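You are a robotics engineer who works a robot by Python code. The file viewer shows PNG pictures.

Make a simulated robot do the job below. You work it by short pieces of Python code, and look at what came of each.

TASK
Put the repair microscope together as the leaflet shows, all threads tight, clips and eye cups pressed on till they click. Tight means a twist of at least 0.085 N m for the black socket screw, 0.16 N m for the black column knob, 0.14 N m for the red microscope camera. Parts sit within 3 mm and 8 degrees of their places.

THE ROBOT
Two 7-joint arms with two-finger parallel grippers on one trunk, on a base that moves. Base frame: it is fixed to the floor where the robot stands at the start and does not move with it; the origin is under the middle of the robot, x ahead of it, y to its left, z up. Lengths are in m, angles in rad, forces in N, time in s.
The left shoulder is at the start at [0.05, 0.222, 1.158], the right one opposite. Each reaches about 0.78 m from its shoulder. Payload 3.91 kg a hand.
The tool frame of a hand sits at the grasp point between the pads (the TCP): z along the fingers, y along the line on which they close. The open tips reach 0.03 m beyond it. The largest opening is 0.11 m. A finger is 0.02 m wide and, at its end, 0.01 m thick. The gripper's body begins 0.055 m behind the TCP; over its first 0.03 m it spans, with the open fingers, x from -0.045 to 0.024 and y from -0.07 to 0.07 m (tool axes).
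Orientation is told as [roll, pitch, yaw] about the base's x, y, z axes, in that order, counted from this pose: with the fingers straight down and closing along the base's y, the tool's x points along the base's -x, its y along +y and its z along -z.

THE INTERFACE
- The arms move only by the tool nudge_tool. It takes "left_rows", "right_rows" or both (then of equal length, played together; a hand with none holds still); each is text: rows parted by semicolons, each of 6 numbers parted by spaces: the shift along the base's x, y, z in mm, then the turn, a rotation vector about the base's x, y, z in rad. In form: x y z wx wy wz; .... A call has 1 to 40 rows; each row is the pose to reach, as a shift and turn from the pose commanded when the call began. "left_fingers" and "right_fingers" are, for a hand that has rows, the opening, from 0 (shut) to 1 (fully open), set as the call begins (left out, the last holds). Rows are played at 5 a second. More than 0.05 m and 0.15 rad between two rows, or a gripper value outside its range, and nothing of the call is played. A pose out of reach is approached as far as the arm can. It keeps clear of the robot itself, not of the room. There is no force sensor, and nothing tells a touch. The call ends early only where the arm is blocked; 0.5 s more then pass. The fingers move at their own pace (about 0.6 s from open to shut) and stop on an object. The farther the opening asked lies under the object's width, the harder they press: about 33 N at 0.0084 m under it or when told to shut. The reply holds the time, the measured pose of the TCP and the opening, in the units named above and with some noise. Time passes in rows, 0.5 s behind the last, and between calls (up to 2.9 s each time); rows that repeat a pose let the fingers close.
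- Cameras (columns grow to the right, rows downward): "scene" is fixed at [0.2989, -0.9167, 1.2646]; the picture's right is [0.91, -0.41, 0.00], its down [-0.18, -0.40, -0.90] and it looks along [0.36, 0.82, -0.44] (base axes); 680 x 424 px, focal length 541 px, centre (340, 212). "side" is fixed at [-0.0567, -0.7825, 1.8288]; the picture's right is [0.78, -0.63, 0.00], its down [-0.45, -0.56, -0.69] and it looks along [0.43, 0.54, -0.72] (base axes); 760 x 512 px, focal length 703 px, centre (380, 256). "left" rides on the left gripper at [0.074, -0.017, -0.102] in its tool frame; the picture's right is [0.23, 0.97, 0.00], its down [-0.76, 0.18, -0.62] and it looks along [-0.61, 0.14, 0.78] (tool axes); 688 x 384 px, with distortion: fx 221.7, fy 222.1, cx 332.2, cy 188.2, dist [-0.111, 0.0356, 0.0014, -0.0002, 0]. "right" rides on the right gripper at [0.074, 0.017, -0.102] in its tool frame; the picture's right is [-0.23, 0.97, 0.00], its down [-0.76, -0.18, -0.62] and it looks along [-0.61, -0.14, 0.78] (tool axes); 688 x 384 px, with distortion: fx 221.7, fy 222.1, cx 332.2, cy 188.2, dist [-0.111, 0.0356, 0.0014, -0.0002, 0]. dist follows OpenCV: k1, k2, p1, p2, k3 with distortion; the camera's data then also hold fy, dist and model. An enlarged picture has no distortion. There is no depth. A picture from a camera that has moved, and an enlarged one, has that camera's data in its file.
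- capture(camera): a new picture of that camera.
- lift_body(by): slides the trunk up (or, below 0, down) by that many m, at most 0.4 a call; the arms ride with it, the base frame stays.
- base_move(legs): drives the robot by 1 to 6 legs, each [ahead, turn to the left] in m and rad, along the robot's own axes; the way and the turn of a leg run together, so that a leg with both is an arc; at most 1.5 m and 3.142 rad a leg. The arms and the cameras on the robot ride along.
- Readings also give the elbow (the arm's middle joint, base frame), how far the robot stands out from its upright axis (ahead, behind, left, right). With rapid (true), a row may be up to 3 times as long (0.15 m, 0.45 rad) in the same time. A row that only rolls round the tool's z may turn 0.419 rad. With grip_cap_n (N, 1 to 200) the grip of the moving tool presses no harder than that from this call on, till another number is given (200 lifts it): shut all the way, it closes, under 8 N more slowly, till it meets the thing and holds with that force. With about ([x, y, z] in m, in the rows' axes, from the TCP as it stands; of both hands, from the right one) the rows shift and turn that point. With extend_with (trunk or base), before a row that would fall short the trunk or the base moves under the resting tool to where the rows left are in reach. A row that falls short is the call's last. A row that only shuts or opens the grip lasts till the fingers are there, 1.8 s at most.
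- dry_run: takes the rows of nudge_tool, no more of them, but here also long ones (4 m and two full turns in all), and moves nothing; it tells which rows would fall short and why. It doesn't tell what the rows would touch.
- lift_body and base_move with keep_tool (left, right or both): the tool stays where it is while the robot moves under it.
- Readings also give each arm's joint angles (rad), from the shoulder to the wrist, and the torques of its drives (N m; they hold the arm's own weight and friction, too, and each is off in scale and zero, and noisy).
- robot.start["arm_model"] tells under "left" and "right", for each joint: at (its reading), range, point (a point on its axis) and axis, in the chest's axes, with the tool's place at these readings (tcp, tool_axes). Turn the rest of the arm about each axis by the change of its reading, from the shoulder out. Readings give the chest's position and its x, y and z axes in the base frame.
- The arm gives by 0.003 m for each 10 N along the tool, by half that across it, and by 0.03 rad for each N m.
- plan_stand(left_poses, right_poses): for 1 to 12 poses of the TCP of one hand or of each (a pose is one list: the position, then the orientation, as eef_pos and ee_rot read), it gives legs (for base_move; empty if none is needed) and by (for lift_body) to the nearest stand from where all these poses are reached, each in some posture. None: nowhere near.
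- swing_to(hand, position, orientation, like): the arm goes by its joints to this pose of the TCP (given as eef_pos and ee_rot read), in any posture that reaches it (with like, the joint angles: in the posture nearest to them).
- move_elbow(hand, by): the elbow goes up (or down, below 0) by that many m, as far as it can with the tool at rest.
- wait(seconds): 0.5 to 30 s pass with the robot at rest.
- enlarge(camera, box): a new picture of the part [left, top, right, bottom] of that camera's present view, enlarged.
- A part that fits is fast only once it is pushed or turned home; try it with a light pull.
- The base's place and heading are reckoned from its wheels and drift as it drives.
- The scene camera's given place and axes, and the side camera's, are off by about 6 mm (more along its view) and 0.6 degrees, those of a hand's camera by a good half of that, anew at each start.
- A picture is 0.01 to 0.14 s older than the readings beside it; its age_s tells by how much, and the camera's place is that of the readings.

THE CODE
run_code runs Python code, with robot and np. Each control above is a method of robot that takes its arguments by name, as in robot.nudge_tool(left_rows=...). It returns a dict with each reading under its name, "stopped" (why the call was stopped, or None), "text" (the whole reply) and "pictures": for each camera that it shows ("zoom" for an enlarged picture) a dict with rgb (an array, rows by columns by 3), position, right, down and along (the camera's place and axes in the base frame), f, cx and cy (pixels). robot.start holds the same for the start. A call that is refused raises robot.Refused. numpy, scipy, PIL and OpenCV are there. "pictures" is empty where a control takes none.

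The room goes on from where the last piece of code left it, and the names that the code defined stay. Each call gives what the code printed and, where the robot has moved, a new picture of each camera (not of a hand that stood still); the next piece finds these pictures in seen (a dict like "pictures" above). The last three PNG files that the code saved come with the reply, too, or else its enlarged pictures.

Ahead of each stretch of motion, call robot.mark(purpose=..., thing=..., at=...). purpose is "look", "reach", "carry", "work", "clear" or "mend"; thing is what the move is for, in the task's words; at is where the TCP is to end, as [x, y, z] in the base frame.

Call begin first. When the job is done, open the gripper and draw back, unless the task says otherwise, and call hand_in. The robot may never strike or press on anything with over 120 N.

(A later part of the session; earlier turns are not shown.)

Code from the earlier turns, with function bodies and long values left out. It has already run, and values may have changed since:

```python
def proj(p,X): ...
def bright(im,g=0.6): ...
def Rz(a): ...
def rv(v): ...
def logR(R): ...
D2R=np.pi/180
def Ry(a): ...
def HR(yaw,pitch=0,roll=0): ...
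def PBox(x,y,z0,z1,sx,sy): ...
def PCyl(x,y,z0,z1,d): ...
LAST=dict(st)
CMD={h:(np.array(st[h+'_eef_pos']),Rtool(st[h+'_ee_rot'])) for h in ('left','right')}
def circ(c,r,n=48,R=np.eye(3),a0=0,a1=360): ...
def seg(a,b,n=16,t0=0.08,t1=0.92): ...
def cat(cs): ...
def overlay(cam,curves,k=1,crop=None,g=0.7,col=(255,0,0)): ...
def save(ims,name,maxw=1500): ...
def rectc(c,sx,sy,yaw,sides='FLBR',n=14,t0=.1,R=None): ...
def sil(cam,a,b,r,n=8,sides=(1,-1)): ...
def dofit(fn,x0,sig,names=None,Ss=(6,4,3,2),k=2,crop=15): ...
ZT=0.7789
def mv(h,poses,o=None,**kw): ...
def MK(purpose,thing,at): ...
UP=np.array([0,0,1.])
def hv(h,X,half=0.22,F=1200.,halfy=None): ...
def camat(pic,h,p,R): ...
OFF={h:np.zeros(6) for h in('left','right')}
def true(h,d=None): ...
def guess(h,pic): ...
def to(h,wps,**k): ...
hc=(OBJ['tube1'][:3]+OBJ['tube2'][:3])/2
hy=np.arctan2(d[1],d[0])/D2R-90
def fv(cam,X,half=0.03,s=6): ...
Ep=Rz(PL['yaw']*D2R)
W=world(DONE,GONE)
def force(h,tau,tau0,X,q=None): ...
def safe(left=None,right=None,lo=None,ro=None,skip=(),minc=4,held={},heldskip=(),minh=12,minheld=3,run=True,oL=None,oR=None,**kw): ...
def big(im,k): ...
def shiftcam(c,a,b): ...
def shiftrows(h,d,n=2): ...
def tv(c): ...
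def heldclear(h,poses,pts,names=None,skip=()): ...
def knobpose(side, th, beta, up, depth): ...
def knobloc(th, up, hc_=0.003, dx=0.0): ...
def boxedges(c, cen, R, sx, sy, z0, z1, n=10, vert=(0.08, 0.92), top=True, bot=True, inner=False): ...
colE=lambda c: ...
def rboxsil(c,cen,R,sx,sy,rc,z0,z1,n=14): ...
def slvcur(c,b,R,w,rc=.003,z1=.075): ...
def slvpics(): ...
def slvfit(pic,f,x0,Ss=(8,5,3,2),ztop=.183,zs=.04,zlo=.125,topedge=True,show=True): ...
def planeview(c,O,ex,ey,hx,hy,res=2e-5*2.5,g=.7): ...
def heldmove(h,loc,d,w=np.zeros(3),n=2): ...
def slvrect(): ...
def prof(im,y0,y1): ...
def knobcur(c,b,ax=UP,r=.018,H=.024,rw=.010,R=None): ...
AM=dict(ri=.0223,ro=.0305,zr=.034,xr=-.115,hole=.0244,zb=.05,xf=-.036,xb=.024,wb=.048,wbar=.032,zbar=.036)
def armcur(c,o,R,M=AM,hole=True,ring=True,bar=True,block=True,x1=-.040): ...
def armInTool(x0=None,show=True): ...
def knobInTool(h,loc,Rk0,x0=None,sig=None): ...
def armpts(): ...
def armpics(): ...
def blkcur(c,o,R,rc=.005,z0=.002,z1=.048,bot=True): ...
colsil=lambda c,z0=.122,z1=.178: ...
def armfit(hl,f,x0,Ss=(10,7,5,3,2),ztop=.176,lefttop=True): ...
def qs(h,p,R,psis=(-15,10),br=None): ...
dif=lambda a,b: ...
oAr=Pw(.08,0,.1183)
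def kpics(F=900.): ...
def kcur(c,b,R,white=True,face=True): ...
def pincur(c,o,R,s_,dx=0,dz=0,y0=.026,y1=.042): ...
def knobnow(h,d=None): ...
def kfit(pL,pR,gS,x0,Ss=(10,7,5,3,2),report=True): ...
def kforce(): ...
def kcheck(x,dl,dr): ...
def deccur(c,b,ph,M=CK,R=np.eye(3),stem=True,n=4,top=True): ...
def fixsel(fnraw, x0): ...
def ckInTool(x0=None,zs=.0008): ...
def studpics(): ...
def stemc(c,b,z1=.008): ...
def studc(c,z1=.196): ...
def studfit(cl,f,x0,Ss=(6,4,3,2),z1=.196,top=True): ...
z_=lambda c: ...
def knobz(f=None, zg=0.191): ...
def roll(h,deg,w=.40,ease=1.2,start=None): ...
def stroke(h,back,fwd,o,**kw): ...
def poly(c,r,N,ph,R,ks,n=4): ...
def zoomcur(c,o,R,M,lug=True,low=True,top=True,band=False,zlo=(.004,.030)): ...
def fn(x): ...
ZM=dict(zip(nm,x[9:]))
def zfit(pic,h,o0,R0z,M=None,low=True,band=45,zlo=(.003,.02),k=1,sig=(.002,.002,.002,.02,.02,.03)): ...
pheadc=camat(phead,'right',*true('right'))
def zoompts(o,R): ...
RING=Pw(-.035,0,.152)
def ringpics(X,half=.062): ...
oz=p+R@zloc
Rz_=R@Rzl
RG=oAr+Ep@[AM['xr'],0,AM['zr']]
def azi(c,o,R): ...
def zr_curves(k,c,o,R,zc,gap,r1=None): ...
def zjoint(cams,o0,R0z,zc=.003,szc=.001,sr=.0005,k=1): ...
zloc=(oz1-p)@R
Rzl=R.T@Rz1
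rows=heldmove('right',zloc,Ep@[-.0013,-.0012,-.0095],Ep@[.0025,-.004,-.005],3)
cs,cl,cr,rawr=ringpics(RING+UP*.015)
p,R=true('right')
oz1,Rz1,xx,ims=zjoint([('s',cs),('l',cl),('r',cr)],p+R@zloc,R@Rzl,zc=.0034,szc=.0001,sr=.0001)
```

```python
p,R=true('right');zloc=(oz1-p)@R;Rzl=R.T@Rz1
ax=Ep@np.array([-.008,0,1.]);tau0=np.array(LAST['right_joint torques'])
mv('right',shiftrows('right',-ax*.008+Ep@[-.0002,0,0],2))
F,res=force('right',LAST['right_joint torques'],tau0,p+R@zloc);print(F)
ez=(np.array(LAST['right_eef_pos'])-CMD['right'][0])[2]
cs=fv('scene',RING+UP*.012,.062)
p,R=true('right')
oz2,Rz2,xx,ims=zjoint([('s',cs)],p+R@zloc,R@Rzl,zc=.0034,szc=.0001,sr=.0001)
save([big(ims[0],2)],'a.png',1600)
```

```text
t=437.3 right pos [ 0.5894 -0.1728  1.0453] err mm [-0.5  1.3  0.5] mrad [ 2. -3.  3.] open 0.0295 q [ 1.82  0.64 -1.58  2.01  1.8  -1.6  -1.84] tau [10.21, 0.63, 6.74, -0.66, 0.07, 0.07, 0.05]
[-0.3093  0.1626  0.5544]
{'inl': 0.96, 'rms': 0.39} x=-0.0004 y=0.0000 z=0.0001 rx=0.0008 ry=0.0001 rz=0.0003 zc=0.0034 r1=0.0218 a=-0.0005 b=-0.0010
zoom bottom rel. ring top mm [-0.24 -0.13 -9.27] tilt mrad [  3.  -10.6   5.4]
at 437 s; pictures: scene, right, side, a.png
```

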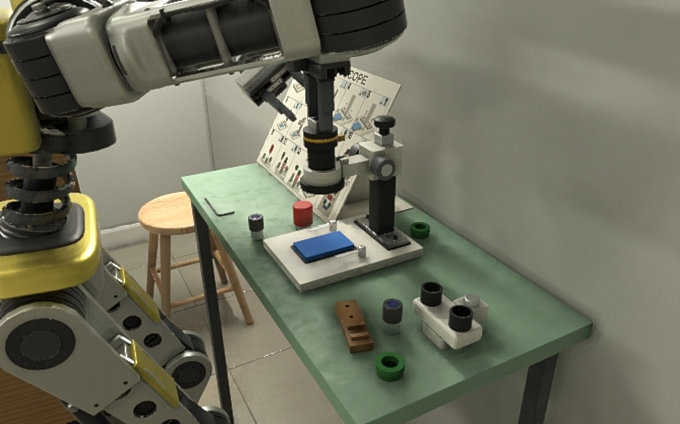

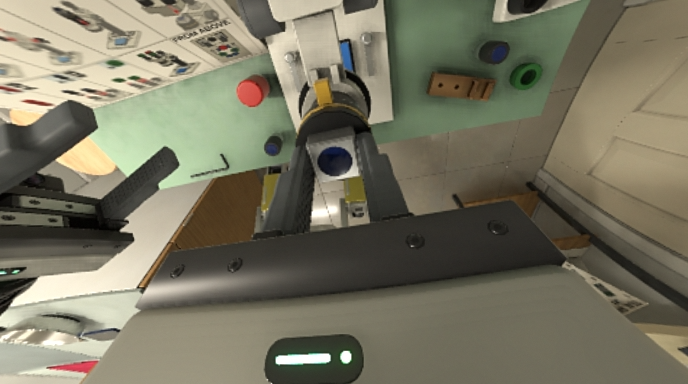

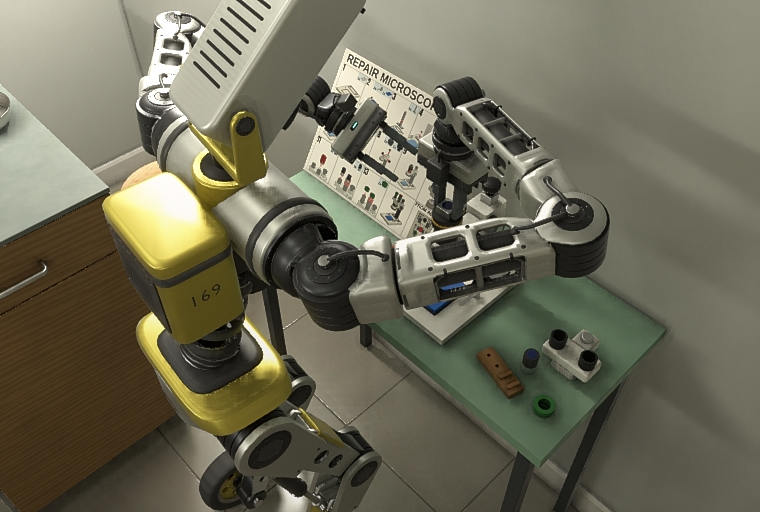

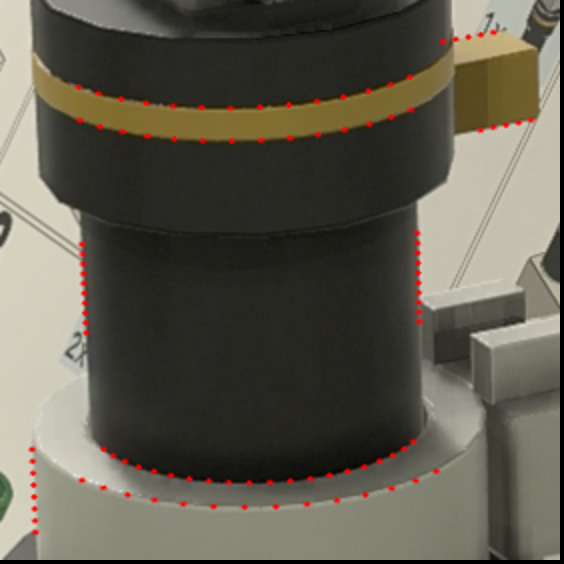

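```python
p0c,R0c=CMD['right']
mv('right',[(p0c-ax*d,R0c) for d in (.008,.019,.028,.0335,.0368)])
F,res=force('right',LAST['right_joint torques'],tau0,p+R@zloc);print(F)
cs,cl,cr,rawr=ringpics(RING+UP*.005,.05)
p,R=true('right')
oz2,Rz2,xx,ims=zjoint([('s',cs),('l',cl)],p+R@zloc,R@Rzl,zc=.0034,szc=.0001,sr=.0001)
save([big(bright(cs['rgb']),1.5),bright(cl['rgb'])[100:700,50:750]],'a.png',1600);save([bright(cr['rgb'])[:500]],'b.png')
```

```text
t=438.5 right pos [ 0.5895 -0.174   1.0085] err mm [-0.7  0.1  0.5] mrad [ 2. -3.  3.] open 0.0295 q [ 1.76  0.64 -1.64  2.04  1.72 -1.53 -1.83] tau [9.48, -0.29, 6.25, -0.36, 0.05, 0.08, 0.12]
[-0.3023 -0.0906  2.7935]
{'inl': 0.69, 'rms': 0.37} x=0.0002 y=0.0003 z=-0.0003 rx=0.0011 ry=0.0039 rz=0.0044 zc=0.0034 r1=0.0218 a=-0.0006 b=-0.0010 c=0.0003 d=0.0007
zoom bottom rel. ring top mm [  0.08   0.01 -44.95] tilt mrad [ 3.4 -7.6 10. ]
at 439 s; pictures: scene, right, side, a.png, b.png
```

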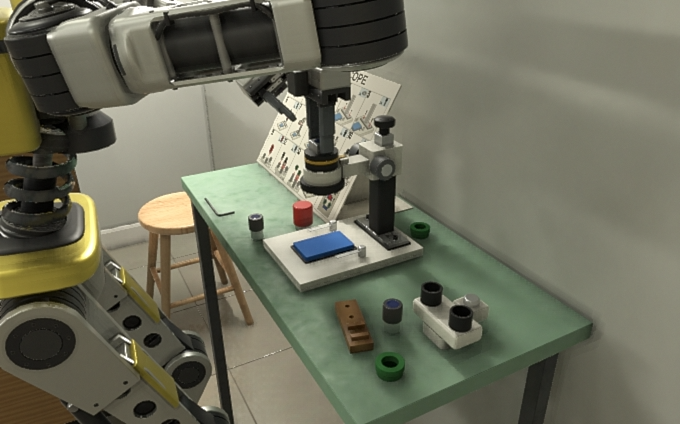

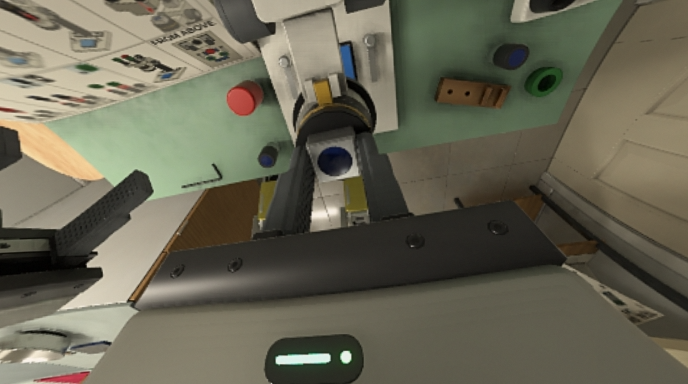

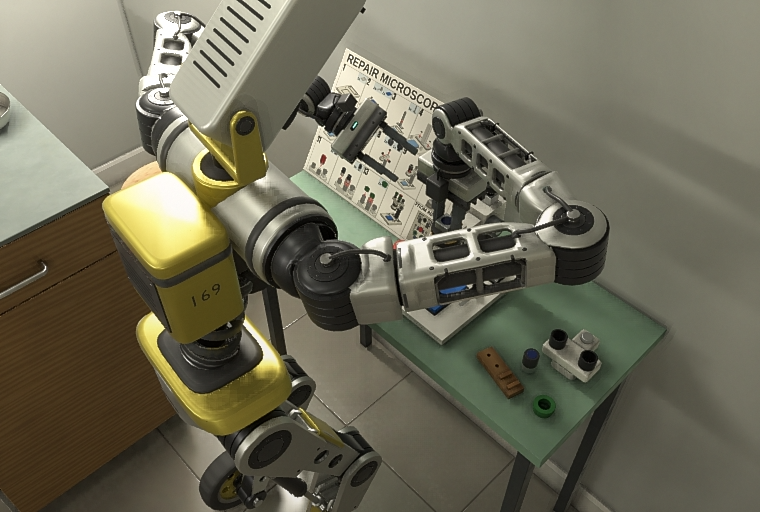

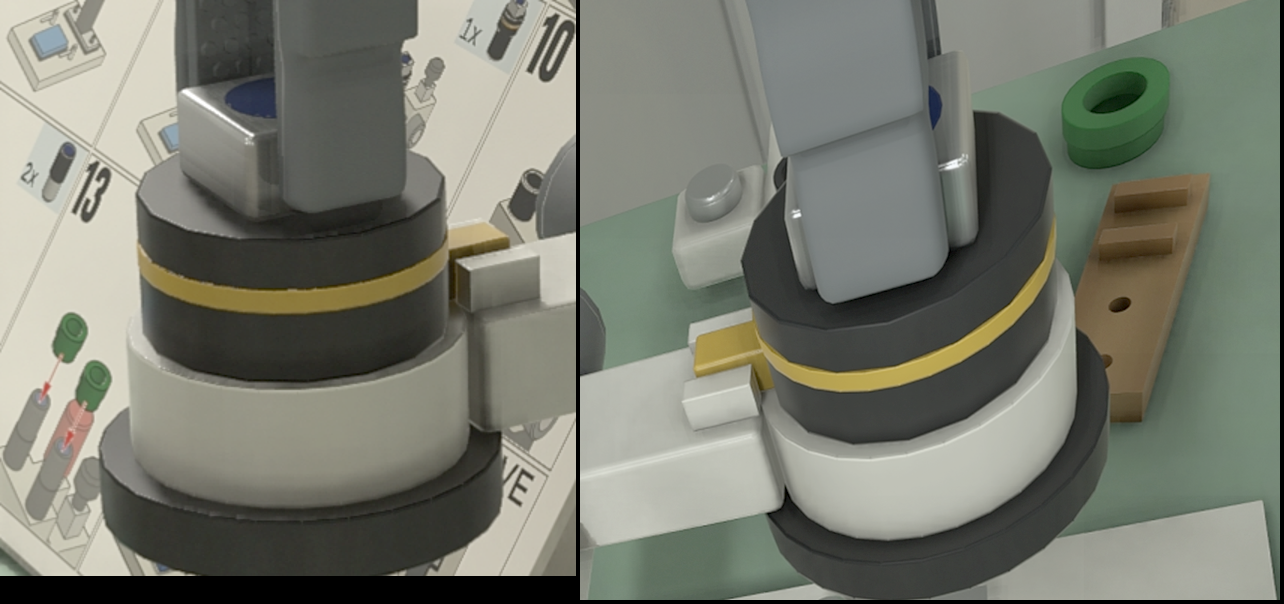

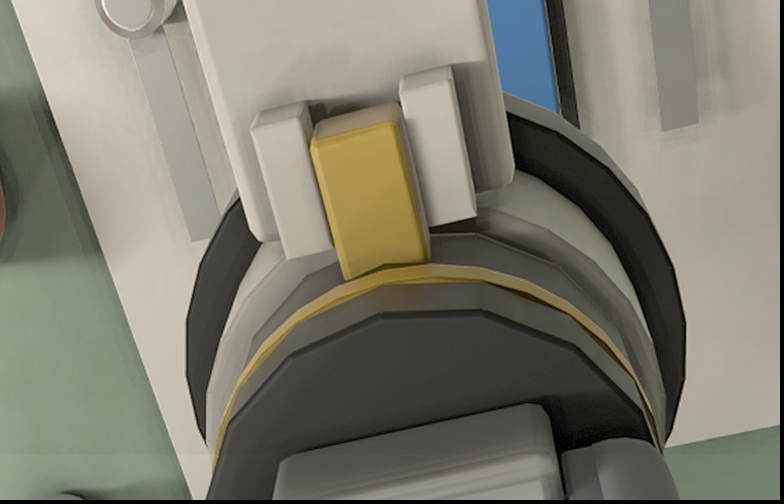

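```python
Hc=np.array([.672,-.432,.81])
hs=fv('scene',Hc,.075);hd=fv('side',Hc,.075)
hr_=hv('right',Hc,.2,1500.);hrc=camat(hr_,'right',*true('right'))
hl_=hv('left',Hc,.16,1800.);hlc=camat(hl_,'left',*true('left'))
save([big(bright(hs['rgb']),1.3),big(bright(hd['rgb']),1.4)],'a.png',1600);save([bright(hr_['rgb']),bright(hl_['rgb'])],'b.png')
```

```text
at 439 s; pictures: a.png, b.png
```

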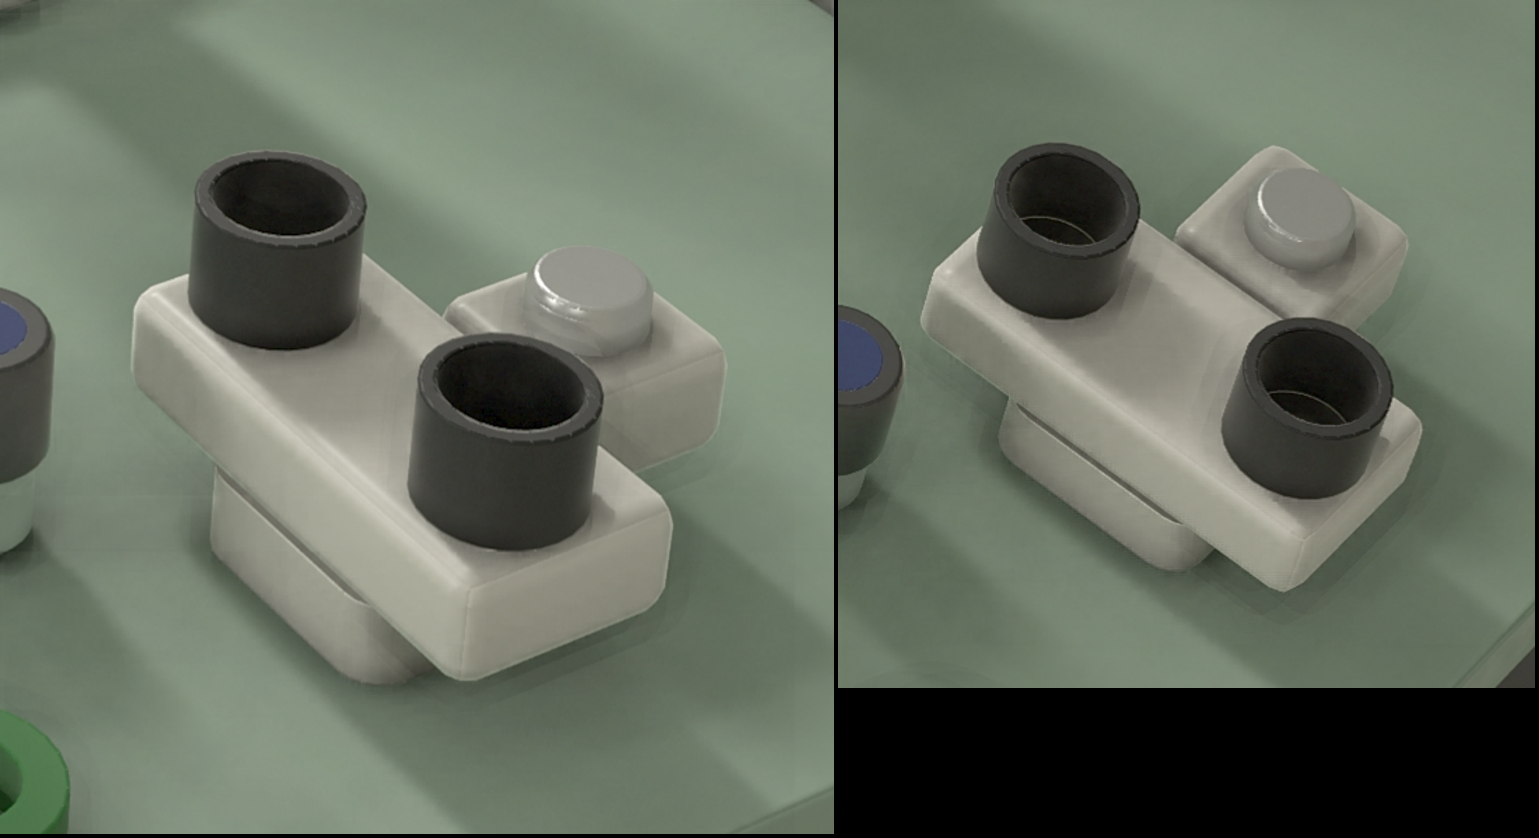

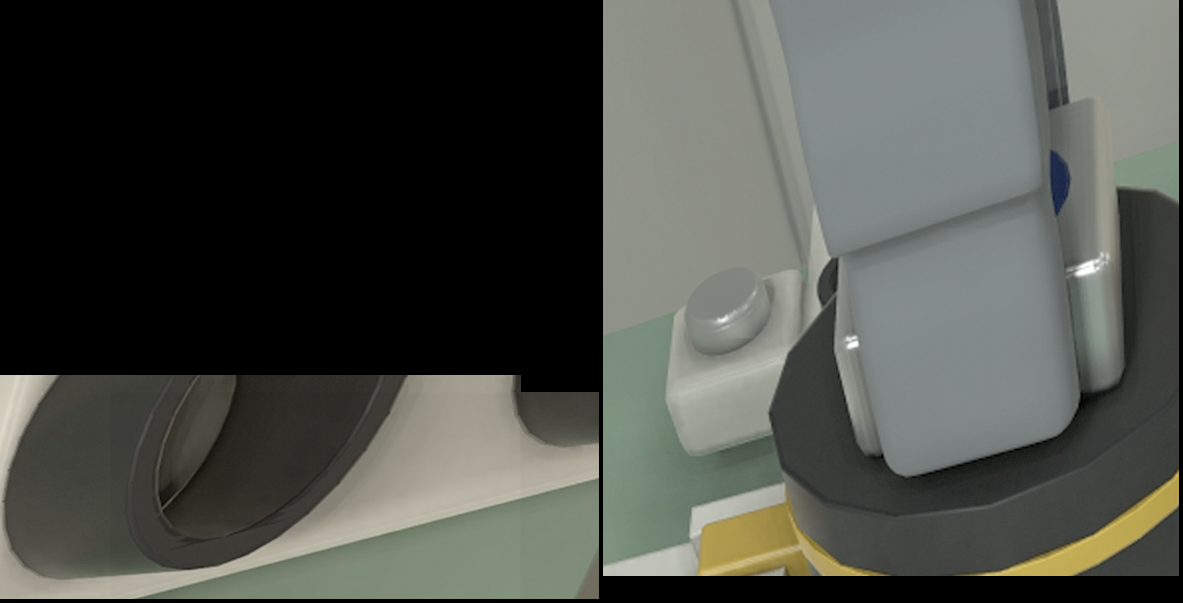

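```python
HM=dict(ty=.031,to=.0148,ti=.0118,tz=.062,xf=-.0195,xb=.0254,hy=.0475,z0=.0175,z1=.040,bx=.003,bs=.0452,px=.045,pr=.011,pz=.0487,ex=.064,ey=.018)
def headcur(c,o,R,M,tubes=True,port=True,bar=True,block=True,ext=True,rr=.0008):
    P=lambda x,y,z:o+R@[x,y,z];cs=[];cp=R.T@(c['position']-o)
    if tubes:
        for s_ in(1,-1): cs+=[circ(P(0,s_*M['ty'],M['tz']),M['ti'],20,R),sil(c,P(0,s_*M['ty'],M['z1']+.003),P(0,s_*M['ty'],M['tz']-.002),M['to'],6)]
    if port: cs+=[sil(c,P(M['px'],0,M['z1']+.001),P(M['px'],0,M['pz']-.002),M['pr'],5)]
    if bar: cs+=boxedges(c,P((M['xf']+M['xb'])/2,0,0),R,M['xb']-M['xf']-2*rr,2*M['hy']-2*rr,M['z0']+rr,M['z1']-rr,10,vert=None)
    if block: cs+=boxedges(c,P(M['bx'],0,0),R,M['bs'],M['bs'],0,M['z0'],10,vert=None,top=False)+rboxsil(c,P(M['bx'],0,0),R,M['bs'],M['bs'],.006,.001,.009,6)
    if ext: cs+=[seg(P(M['ex']-rr,-.012,z),P(M['ex']-rr,.012,z),6) for z in([M['z1']-rr] if cp[0]<M['ex'] else [M['z0']+rr])]
    return cs
oH=np.array([hc[0],hc[1],ZT]);RH=Rz(hy*D2R)
save([overlay(c,headcur(c,oH,RH,HM),k,20) for c,k in ((hs,1.5),(hd,1.5))],'a.png',1700);save([overlay(pheadc,headcur(pheadc,oH,RH,HM),1.5,20)],'b.png')
```

```text
at 439 s; pictures: a.png, b.png
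```

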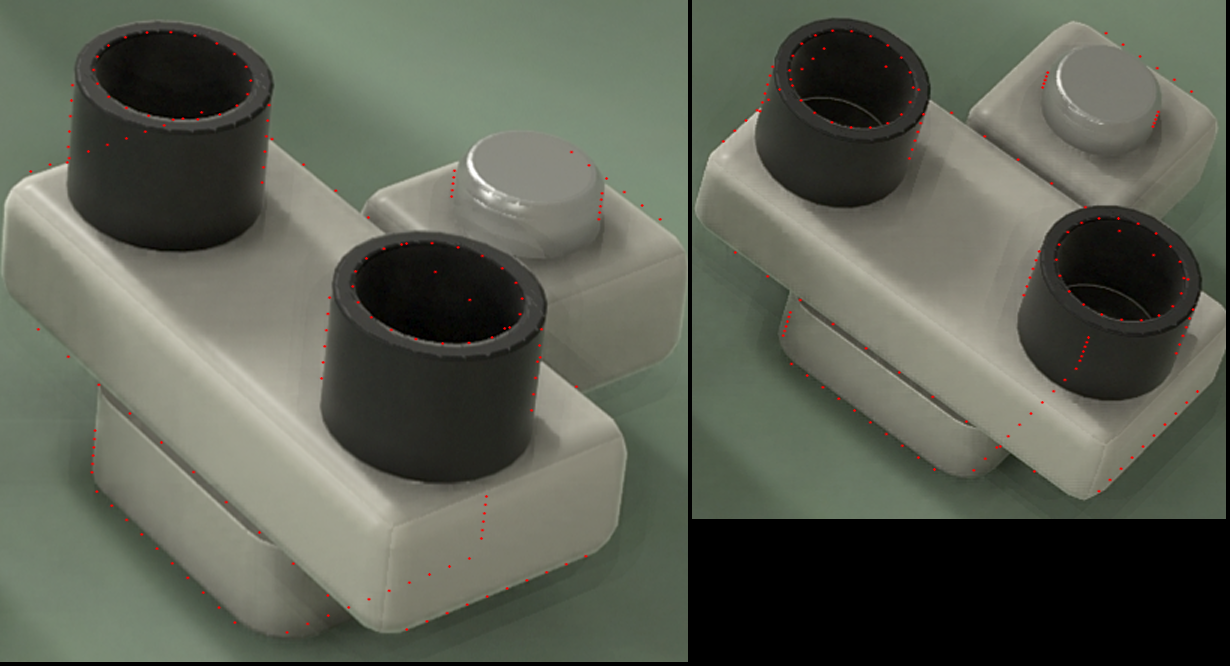

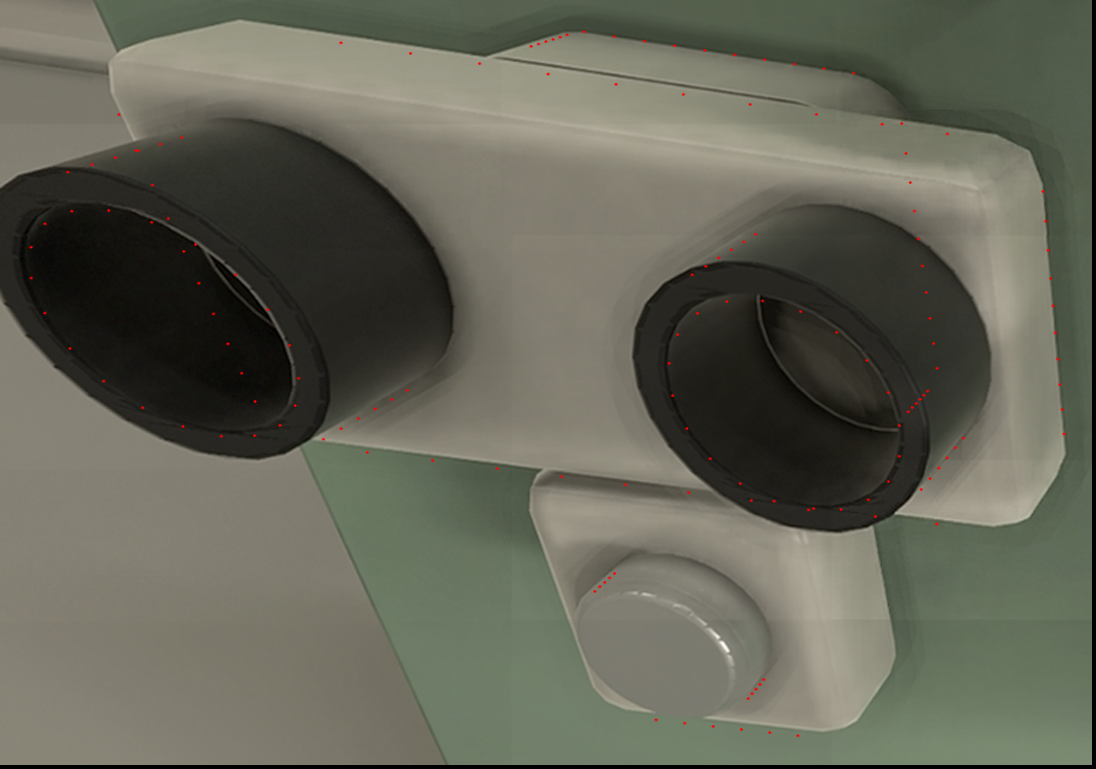

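```python
def rb_sil(c,cen,R,sx,sy,z0,z1,r,n=10,vert=True):
    cp=R.T@(c['position']-cen);h=np.array([sx/2-r,sy/2-r,(z1-z0)/2-r]);m=np.array([0,0,(z0+z1)/2]);o=[]
    for ax_ in (0,1,2) if vert else (0,1):
        i,j=[k for k in range(3) if k!=ax_]
        for a in(1,-1):
            for b in(1,-1):
                C=m.copy();C[i]+=a*h[i];C[j]+=b*h[j];d=(cp-C)[[i,j]];L=np.linalg.norm(d);d=d/L;k=r/L
                best=None
                for s_ in(1,-1):
                    nn=k*d+s_*np.sqrt(1-k*k)*np.array([-d[1],d[0]])
                    sc=min(nn[0]*a,nn[1]*b)
                    if best is None or sc>best[0]: best=(sc,nn)
                Q=C.copy();Q[i]+=r*best[1][0];Q[j]+=r*best[1][1];A=Q.copy();B=Q.copy();A[ax_]-=h[ax_];B[ax_]+=h[ax_]
                P_,T_=seg(cen+R@A,cen+R@B,max(4,int(n*h[ax_]/.02)),.08,.92);o.append((P_,T_,best[0]>0))
    return o
def sd_rbox(X,cen,R,sx,sy,z0,z1,r):
    q=np.abs((X-cen)@R-[0,0,(z0+z1)/2])-(np.array([sx/2,sy/2,(z1-z0)/2])-r);return np.linalg.norm(np.maximum(q,0),axis=-1)+np.minimum(q.max(-1),0)-r
def sd_cyl(X,cen,R,r,z0,z1):
    q=(X-cen)@R;a=np.hypot(q[...,0],q[...,1])-r;b=np.abs(q[...,2]-(z0+z1)/2)-(z1-z0)/2;return np.maximum(a,b)
def visible(c,P,sd,tol=.0006):
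    d=c['position']-P;L=np.linalg.norm(d,axis=1,keepdims=True);t=np.linspace(.001,.12,160);X=P[:,None]+(d/L)[:,None]*np.minimum(t[None,:,None],L[:,None])
    return sd(X).min(1)>-tol
HM=dict(ty=.031,to=.0146,ti=.0118,tz=.062,xf=-.0205,xb=.0250,hy=.0478,z0=.0160,z1=.040,r=.003,bf=-.020,bb=.025,by=.0226,bz=.015,br=.006,px=.045,pr=.0108,pz=.0487,ex=.063,ey=.018,ez0=.018,ez1=.040)
def head_sd(o,R,M):
    P=lambda x,y,z:o+R@[x,y,z]
    return lambda X:np.min([sd_rbox(X,P((M['xf']+M['xb'])/2,0,0),R,M['xb']-M['xf'],2*M['hy'],M['z0'],M['z1'],M['r']),sd_rbox(X,P((M['xb']+M['ex'])/2,0,0),R,M['ex']-M['xb'],2*M['ey'],M['ez0'],M['ez1'],M['r']),
        sd_rbox(X,P((M['bf']+M['bb'])/2,0,0),R,M['bb']-M['bf'],2*M['by'],-.0001,M['bz'],.003),sd_cyl(X,P(M['px'],0,0),R,M['pr'],M['z1'],M['pz']-.001)]+[sd_cyl(X,P(0,s_*M['ty'],0),R,M['to'],M['z1'],M['tz']) for s_ in(1,-1)],0)
def head_all(c,o,R,M):
    P=lambda x,y,z:o+R@[x,y,z];cs=[];cp=R.T@(c['position']-o)
    for s_ in(1,-1):
        a=azi(c,P(0,s_*M['ty'],0),R)
        cs+=[(*circ(P(0,s_*M['ty'],M['tz']),M['to']-.0002,14,R,a0=a+110,a1=a+250),True),(*circ(P(0,s_*M['ty'],M['z1']),M['to'],12,R,a0=a-65,a1=a+65),True),(*sil(c,P(0,s_*M['ty'],M['z1']+.002),P(0,s_*M['ty'],M['tz']-.002),M['to'],6),True)]
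    cs+=[(*sil(c,P(M['px'],0,M['z1']+.001),P(M['px'],0,M['pz']-.002),M['pr'],5),True)]
    cs+=rb_sil(c,P((M['xf']+M['xb'])/2,0,0),R,M['xb']-M['xf'],2*M['hy'],M['z0'],M['z1'],M['r'])
    cs+=rb_sil(c,P((M['xb']+M['ex'])/2,0,0),R,M['ex']-M['xb'],2*M['ey'],M['ez0'],M['ez1'],M['r'],8)
    bc=P((M['bf']+M['bb'])/2,0,0);sx=M['bb']-M['bf'];sy=2*M['by']
    cs+=[(*q,True) for q in rboxsil(c,bc,R,sx,sy,M['br'],.001,M['bz']-.001,10)]
    cs+=[(*rectc(bc,sx,sy,0,sd_,12,.15,R),v) for sd_,v in(('F',cp[0]<M['bf']),('B',cp[0]>M['bb']),('L',cp[1]>M['by']),('R',cp[1]<-M['by']))]
    for a in(1,-1):
        for b in(1,-1):
            a0={(1,1):0,(-1,1):90,(-1,-1):180,(1,-1):270}[(a,b)];cs+=[(*circ(bc+R@[a*(sx/2-M['br']),b*(sy/2-M['br']),0],M['br'],6,R,a0=a0+8,a1=a0+82),True)]
    return np.vstack([q[0] for q in cs]),np.vstack([q[1] for q in cs]),np.concatenate([np.full(len(q[0]),q[2]) for q in cs])
def inpic(c,P,m=6):
    u=proj(c,P);H_,W_=c['rgb'].shape[:2];ok=(u[:,0]>m)&(u[:,0]<W_-m)&(u[:,1]>m)&(u[:,1]<H_-m)
    ui=np.clip(u.astype(int),0,[W_-1,H_-1]);return ok&(c['rgb'][ui[:,1],ui[:,0]].sum(1)>0)
def headmask(c,o,R,M,extra=None):
    P,T,v=head_all(c,o,R,M);sd=head_sd(o,R,M);f=sd if extra is None else (lambda X:np.minimum(sd(X),extra(X)))
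    return v&visible(c,P,f)&inpic(c,P)
hn=list(HM);cams=[hs,hd,pheadc]
x=np.r_[oH[:2],hy,np.zeros(6),[HM[k] for k in hn]]
for it in range(2):
    M0=dict(zip(hn,x[9:]));o_=np.r_[x[:2],ZT];masks=[headmask(c,o_,Rz(x[2]*D2R),M0) for c in cams]
    def fn(x):
        M=dict(zip(hn,x[9:]));o=np.r_[x[:2],ZT];R=Rz(x[2]*D2R);out=[]
        for i,c in enumerate(cams):
            c=shiftcam(c,*x[3+2*i:5+2*i]);P,T,v=head_all(c,o,R,M);out.append((c,(P[masks[i]],T[masks[i]])))
        return out
    x,ims=dofit(fn,x,[.002,.002,1]+[.0006]*6+[.001]*len(hn),'x y yaw a b c d e f '+' '.join(hn),Ss=(10,6,4,3,2) if it==0 else (4,3,2),k=1.5)
save(ims[:2],'a.png',1700);save(ims[2:],'b.png')
```

```text
Traceback (most recent call last):
  File "code37", line 19, in efit
    u,J=jac(z);A=np.einsum('ij,ijk->ik',nr,J);b=((tg-u)*nr).sum(1);dz=np.zeros(n);fs=max(0.6,S/4)
        ~~~^^^
  File "code37", line 13, in jac
    u=uvs(z);return u,np.stack([(uvs(z+1e-2*np.eye(n)[i])-u)/1e-2 for i in range(n)],-1)
                                 ~~~^^^^^^^^^^^^^^^^^^^^^
  File "code37", line 11, in uvs
    def uvs(z): return np.vstack([proj(c,P) for c,(P,Tn) in fn(x0+z*sig)])
                                                            ~~^^^^^^^^^^
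  File "code310", line 56, in fn
    c=shiftcam(c,*x[3+2*i:5+2*i]);P,T,v=head_all(c,o,R,M);out.append((c,(P[masks[i]],T[masks[i]])))
                                                                         ~^^^^^^^^^^
IndexError: boolean index did not match indexed array along axis 0; size of axis is 378 but size of corresponding boolean axis is 382
at 439 s; pictures: none, as the robot has not moved
```

```python
def rb_sil(c,cen,R,sx,sy,z0,z1,r,ns=(10,20,6),vert=True):
    cp=R.T@(c['position']-cen);h=np.array([sx/2-r,sy/2-r,(z1-z0)/2-r]);m=np.array([0,0,(z0+z1)/2]);o=[]
    if np.isscalar(ns): ns=(ns,ns,6)
    for ax_ in (0,1,2) if vert else (0,1):
        i,j=[k for k in range(3) if k!=ax_]
        for a in(1,-1):
            for b in(1,-1):
                C=m.copy();C[i]+=a*h[i];C[j]+=b*h[j];d=(cp-C)[[i,j]];L=np.linalg.norm(d);d=d/L;k=r/L
                best=None
                for s_ in(1,-1):
                    nn=k*d+s_*np.sqrt(1-k*k)*np.array([-d[1],d[0]])
                    sc=min(nn[0]*a,nn[1]*b)
                    if best is None or sc>best[0]: best=(sc,nn)
                Q=C.copy();Q[i]+=r*best[1][0];Q[j]+=r*best[1][1];A=Q.copy();B=Q.copy();A[ax_]-=h[ax_];B[ax_]+=h[ax_]
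                P_,T_=seg(cen+R@A,cen+R@B,ns[ax_],.08,.92);o.append((P_,T_,best[0]>0))
    return o
x=np.r_[oH[:2],hy,np.zeros(6),[HM[k] for k in hn]]
for it in range(2):
    M0=dict(zip(hn,x[9:]));o_=np.r_[x[:2],ZT];masks=[headmask(c,o_,Rz(x[2]*D2R),M0) for c in cams]
    x,ims=dofit(fn,x,[.002,.002,1]+[.0006]*6+[.001]*len(hn),'x y yaw a b c d e f '+' '.join(hn),Ss=(10,6,4,3,2) if it==0 else (4,3,2),k=1.5)
save(ims[:2],'a.png',1700);save(ims[2:],'b.png')
```

```text
{'inl': 0.88, 'rms': 0.37} x=0.6617 y=-0.4330 yaw=4.9364 a=-0.0006 b=0.0003 c=-0.0003 d=0.0005 e=-0.0000 f=-0.0002 ty=0.0310 to=0.0148 ti=0.0118 tz=0.0622 xf=-0.0197 xb=0.0255 hy=0.0478 z0=0.0172 z1=0.0402 r=0.0042 bf=-0.0189 bb=0.0250 by=0.0237 bz=0.0150 br=0.0061 px=0.0451 pr=0.0109 pz=0.0487 ex=0.0637 ey=0.0187 ez0=0.0176 ez1=0.0401
{'inl': 0.89, 'rms': 0.35} x=0.6614 y=-0.4330 yaw=4.9310 a=-0.0009 b=0.0003 c=-0.0005 d=0.0007 e=-0.0000 f=-0.0005 ty=0.0310 to=0.0148 ti=0.0118 tz=0.0622 xf=-0.0197 xb=0.0257 hy=0.0478 z0=0.0170 z1=0.0402 r=0.0045 bf=-0.0189 bb=0.0250 by=0.0241 bz=0.0150 br=0.0067 px=0.0451 pr=0.0109 pz=0.0487 ex=0.0638 ey=0.0187 ez0=0.0176 ez1=0.0401
at 439 s; pictures: a.png, b.png
```

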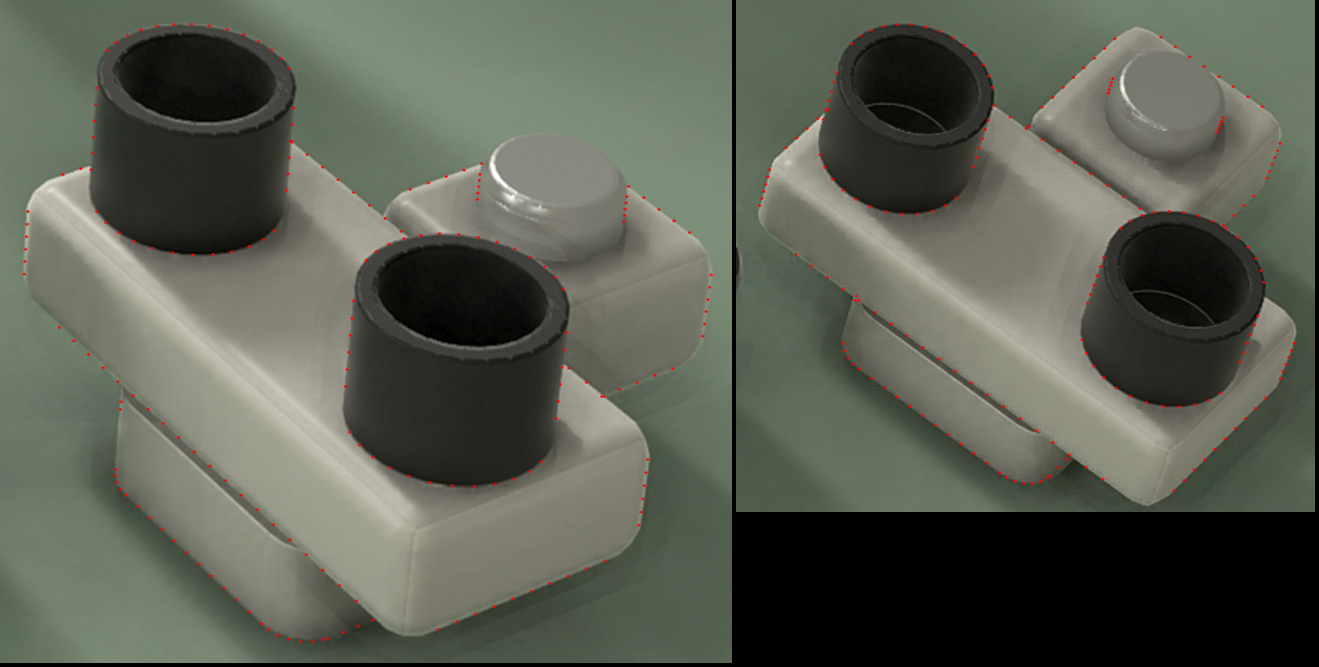

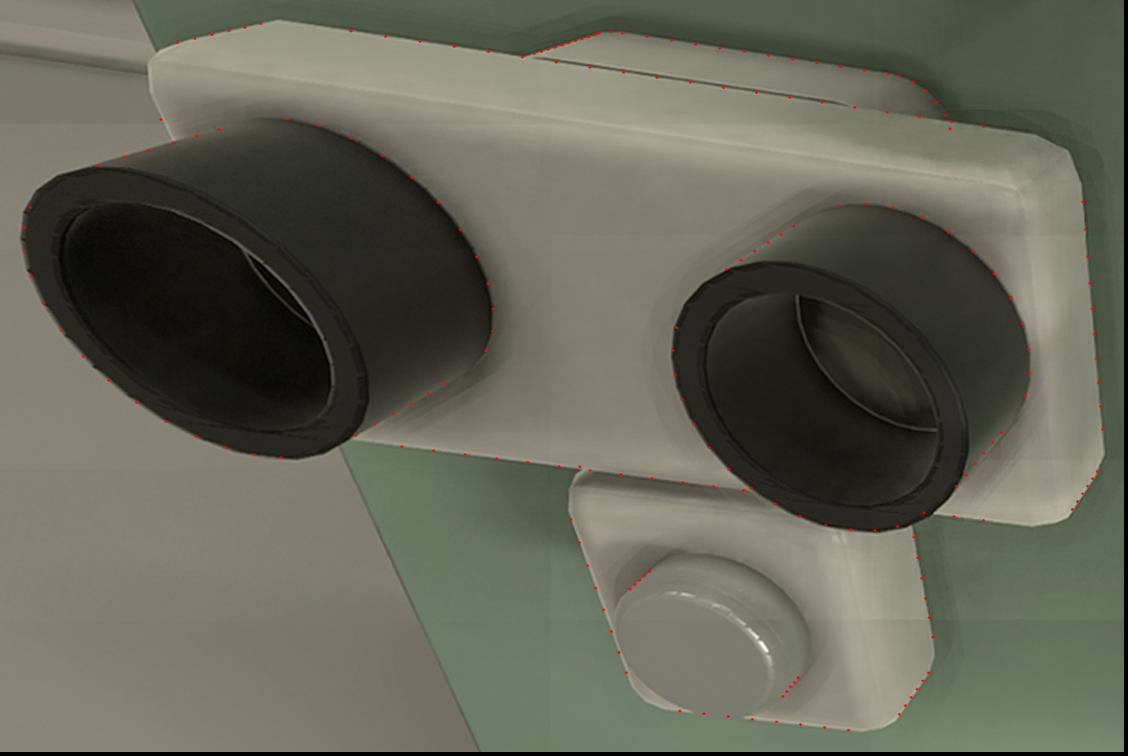

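```python
HM=dict(zip(hn,x[9:]));HM['bb']=HM['bf']+2*HM['by'];oH=np.r_[x[0]+.0002,x[1],ZT];RH=Rz(x[2]*D2R);hyaw=x[2]
W['A_zoom']=PCyl(-.035,0,.105,.179,.056);W['A_zsq']=PBox(-.035,0,.178,.1935,.030,.030)
p0,_=true('right');MK('clear','zoom body',p0+UP*.03)
ok=safe(right=[CMD['right']]+shiftrows('right',UP*.028,2),ro=.06,skip=('A_zsq','A_zoom'),quiet=True)
pg=oH+RH@[.008,0,.049];Rg=HR(hyaw+180)
if ok:
    MK('reach','head',pg)
    rows=to('right',[(p0+np.array([.012,-.04,.036]),Rg),(pg+np.array([-.008,.03,.15]),Rg),(pg+UP*.07,Rg),(pg+UP*.03,Rg),(pg,Rg)])
    ok=safe(right=rows,ro=.11,minc=3)
print(LAST['right_joint angles'],LAST['right_elbow'])
```

```text
right 3 rows; clear 29.5 ('tip', 'A_armring') row 0.5; 
hands 90 row 1; every row is in reach
right 15 rows; clear 7.1 ('tip', 'head') row 13.5; 
hands 77 row 1; every row is in reach
t=443.2 right pos [ 0.6699 -0.4317  0.8263] err mm [-0.3  0.9 -1. ] mrad [2. 3. 4.] open 0.1099 q [ 1.42  1.07 -1.82  1.56  1.5  -1.19 -2.71] tau [8.98, 1.28, 6.13, 1.24, 0.03, 0.06, 0.12]
[1.417, 1.068, -1.824, 1.555, 1.497, -1.187, -2.709] [0.4298, -0.5455, 1.127]
at 443 s; pictures: scene, right, side
```

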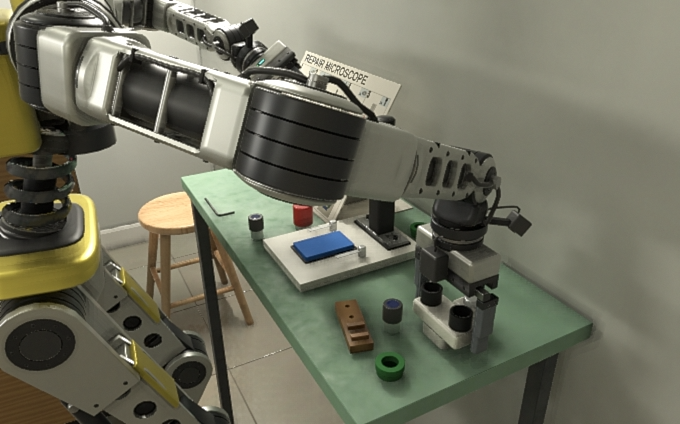

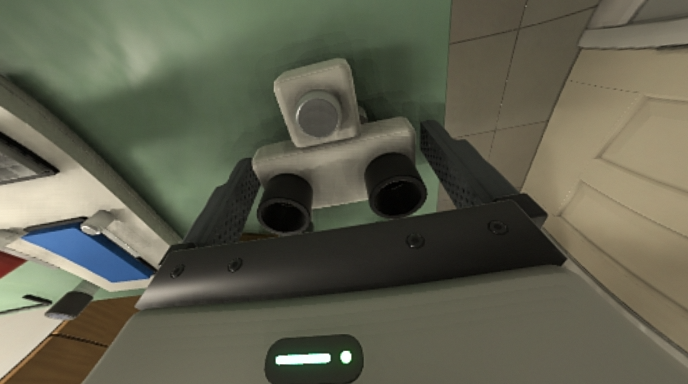

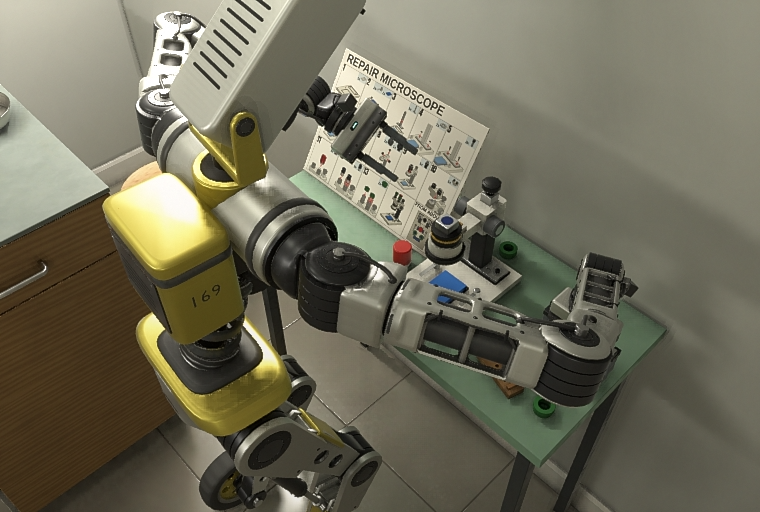

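```python
ph=hv('right',oH+RH@[.02,0,.03],.46,1000.,.42);OFF['right']=guess('right',ph);phc=camat(ph,'right',*true('right'));print(OFF['right'])
cams=[hs,hd,pheadc,phc]
x=np.r_[oH[:2],hyaw,np.zeros(8),np.zeros(4),[HM[k] for k in hn]]
def fn(x):
    M=dict(zip(hn,x[15:]));o=np.r_[x[:2],ZT];R=Rz(x[2]*D2R);out=[]
    for i,c in enumerate(cams):
        c=shiftcam(c,*x[3+2*i:5+2*i]);oo,RR=(o+UP*x[11],rv(x[12:15])@R) if i==3 else (o,R)
        P,T,v=head_all(c,oo,RR,M);out.append((c,(P[masks[i]],T[masks[i]])))
    return out
for it in range(2):
    M0=dict(zip(hn,x[15:]));o_=np.r_[x[:2],ZT];masks=[headmask(c,o_,Rz(x[2]*D2R),M0) for c in cams]
    x,ims=dofit(fn,x,[.002,.002,1]+[.0006]*6+[.0015]*2+[.001,.003,.003,.006]+[.001]*len(hn),'x y yaw a b c d e f g h dz rx ry rz '+' '.join(hn),Ss=(12,8,6,4,3,2) if it==0 else (4,3,2),k=1.5)
save(ims[3:],'a.png',1700)
```

```text
[-0.      0.0006 -0.0009  0.0018  0.0015  0.005 ]
{'inl': 0.84, 'rms': 0.39} x=0.6617 y=-0.4330 yaw=4.9142 a=-0.0006 b=0.0001 c=-0.0002 d=0.0004 e=-0.0000 f=-0.0001 g=0.0005 h=-0.0004 dz=0.0003 rx=0.0017 ry=0.0028 rz=-0.0005 ty=0.0310 to=0.0149 ti=0.0118 tz=0.0622 xf=-0.0199 xb=0.0263 hy=0.0480 z0=0.0168 z1=0.0404 r=0.0056 bf=-0.0188 bb=0.0306 by=0.0249 bz=0.0150 br=0.0073 px=0.0452 pr=0.0109 pz=0.0487 ex=0.0641 ey=0.0189 ez0=0.0172 ez1=0.0406
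{'inl': 0.86, 'rms': 0.37} x=0.6615 y=-0.4330 yaw=4.9147 a=-0.0008 b=0.0003 c=-0.0004 d=0.0006 e=0.0000 f=-0.0003 g=0.0006 h=-0.0003 dz=0.0005 rx=0.0029 ry=0.0051 rz=-0.0008 ty=0.0310 to=0.0149 ti=0.0118 tz=0.0621 xf=-0.0199 xb=0.0263 hy=0.0480 z0=0.0166 z1=0.0403 r=0.0057 bf=-0.0189 bb=0.0311 by=0.0250 bz=0.0150 br=0.0077 px=0.0452 pr=0.0109 pz=0.0487 ex=0.0641 ey=0.0189 ez0=0.0170 ez1=0.0405
at 443 s; pictures: a.png
```

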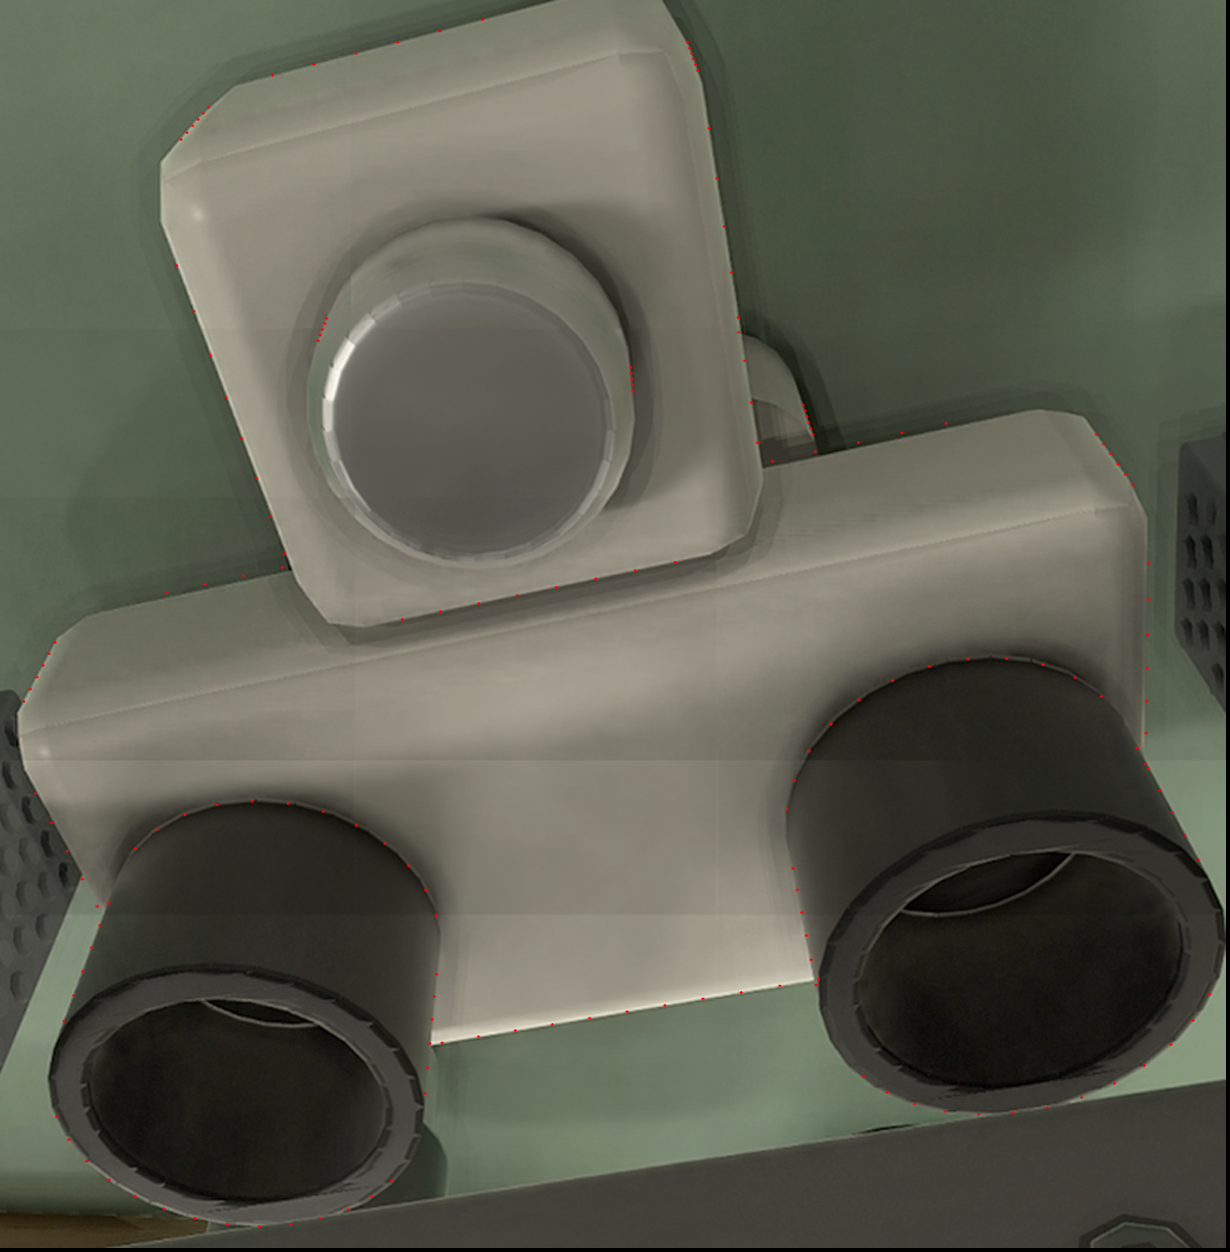

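```python
HM=dict(zip(hn,x[15:]));oH=np.r_[x[:2],ZT];hyaw=x[2];RH=Rz(hyaw*D2R);xH=x.copy()
def rsq(c,sx,sy,r,R,n=10):
    o=[rectc(c,sx,sy,0,'FLBR',8,r/sx,R)]
    for (a,b),a0 in {(1,1):0,(-1,1):90,(-1,-1):180,(1,-1):270}.items(): o.append(circ(c+R@[a*(sx/2-r),b*(sy/2-r),0],r,n,R,a0=a0,a1=a0+90))
    return cat(o)
c4=shiftcam(phc,*x[9:11]);o4=oH+UP*x[11];R4=rv(x[12:15])@RH
pcorner=hv('right',oH+RH@[.029,-.022,.008],.07,5000.);c5=shiftcam(camat(pcorner,'right',*true('right')),*x[9:11])
im=overlay(c5,[rsq(o4+R4@[.0061,0,z],.05,.05,.0077,R4) for z in(0,.0166)],1,None,g=.5)
im2=overlay(shiftcam(hs,*x[3:5]),[rsq(oH+RH@[.0061,0,z],.05,.05,.0077,RH) for z in(0,.0166)],2,10)
save([im,im2],'a.png',1700)
ZS=RG+Ep@[0,0,-.045]
sd_=fv('side',ZS+UP*.07,.05);sl_=camat(hv('left',ZS+UP*.06,.3,1200.),'left',*true('left'))
save([overlay(c,zoomcur(c,ZS,Ep@Ry(-.008),ZM,band=45,low=False),k,30) for c,k in((sd_,2),(sl_,1))],'b.png')
```

```text
at 443 s; pictures: a.png, b.png
```

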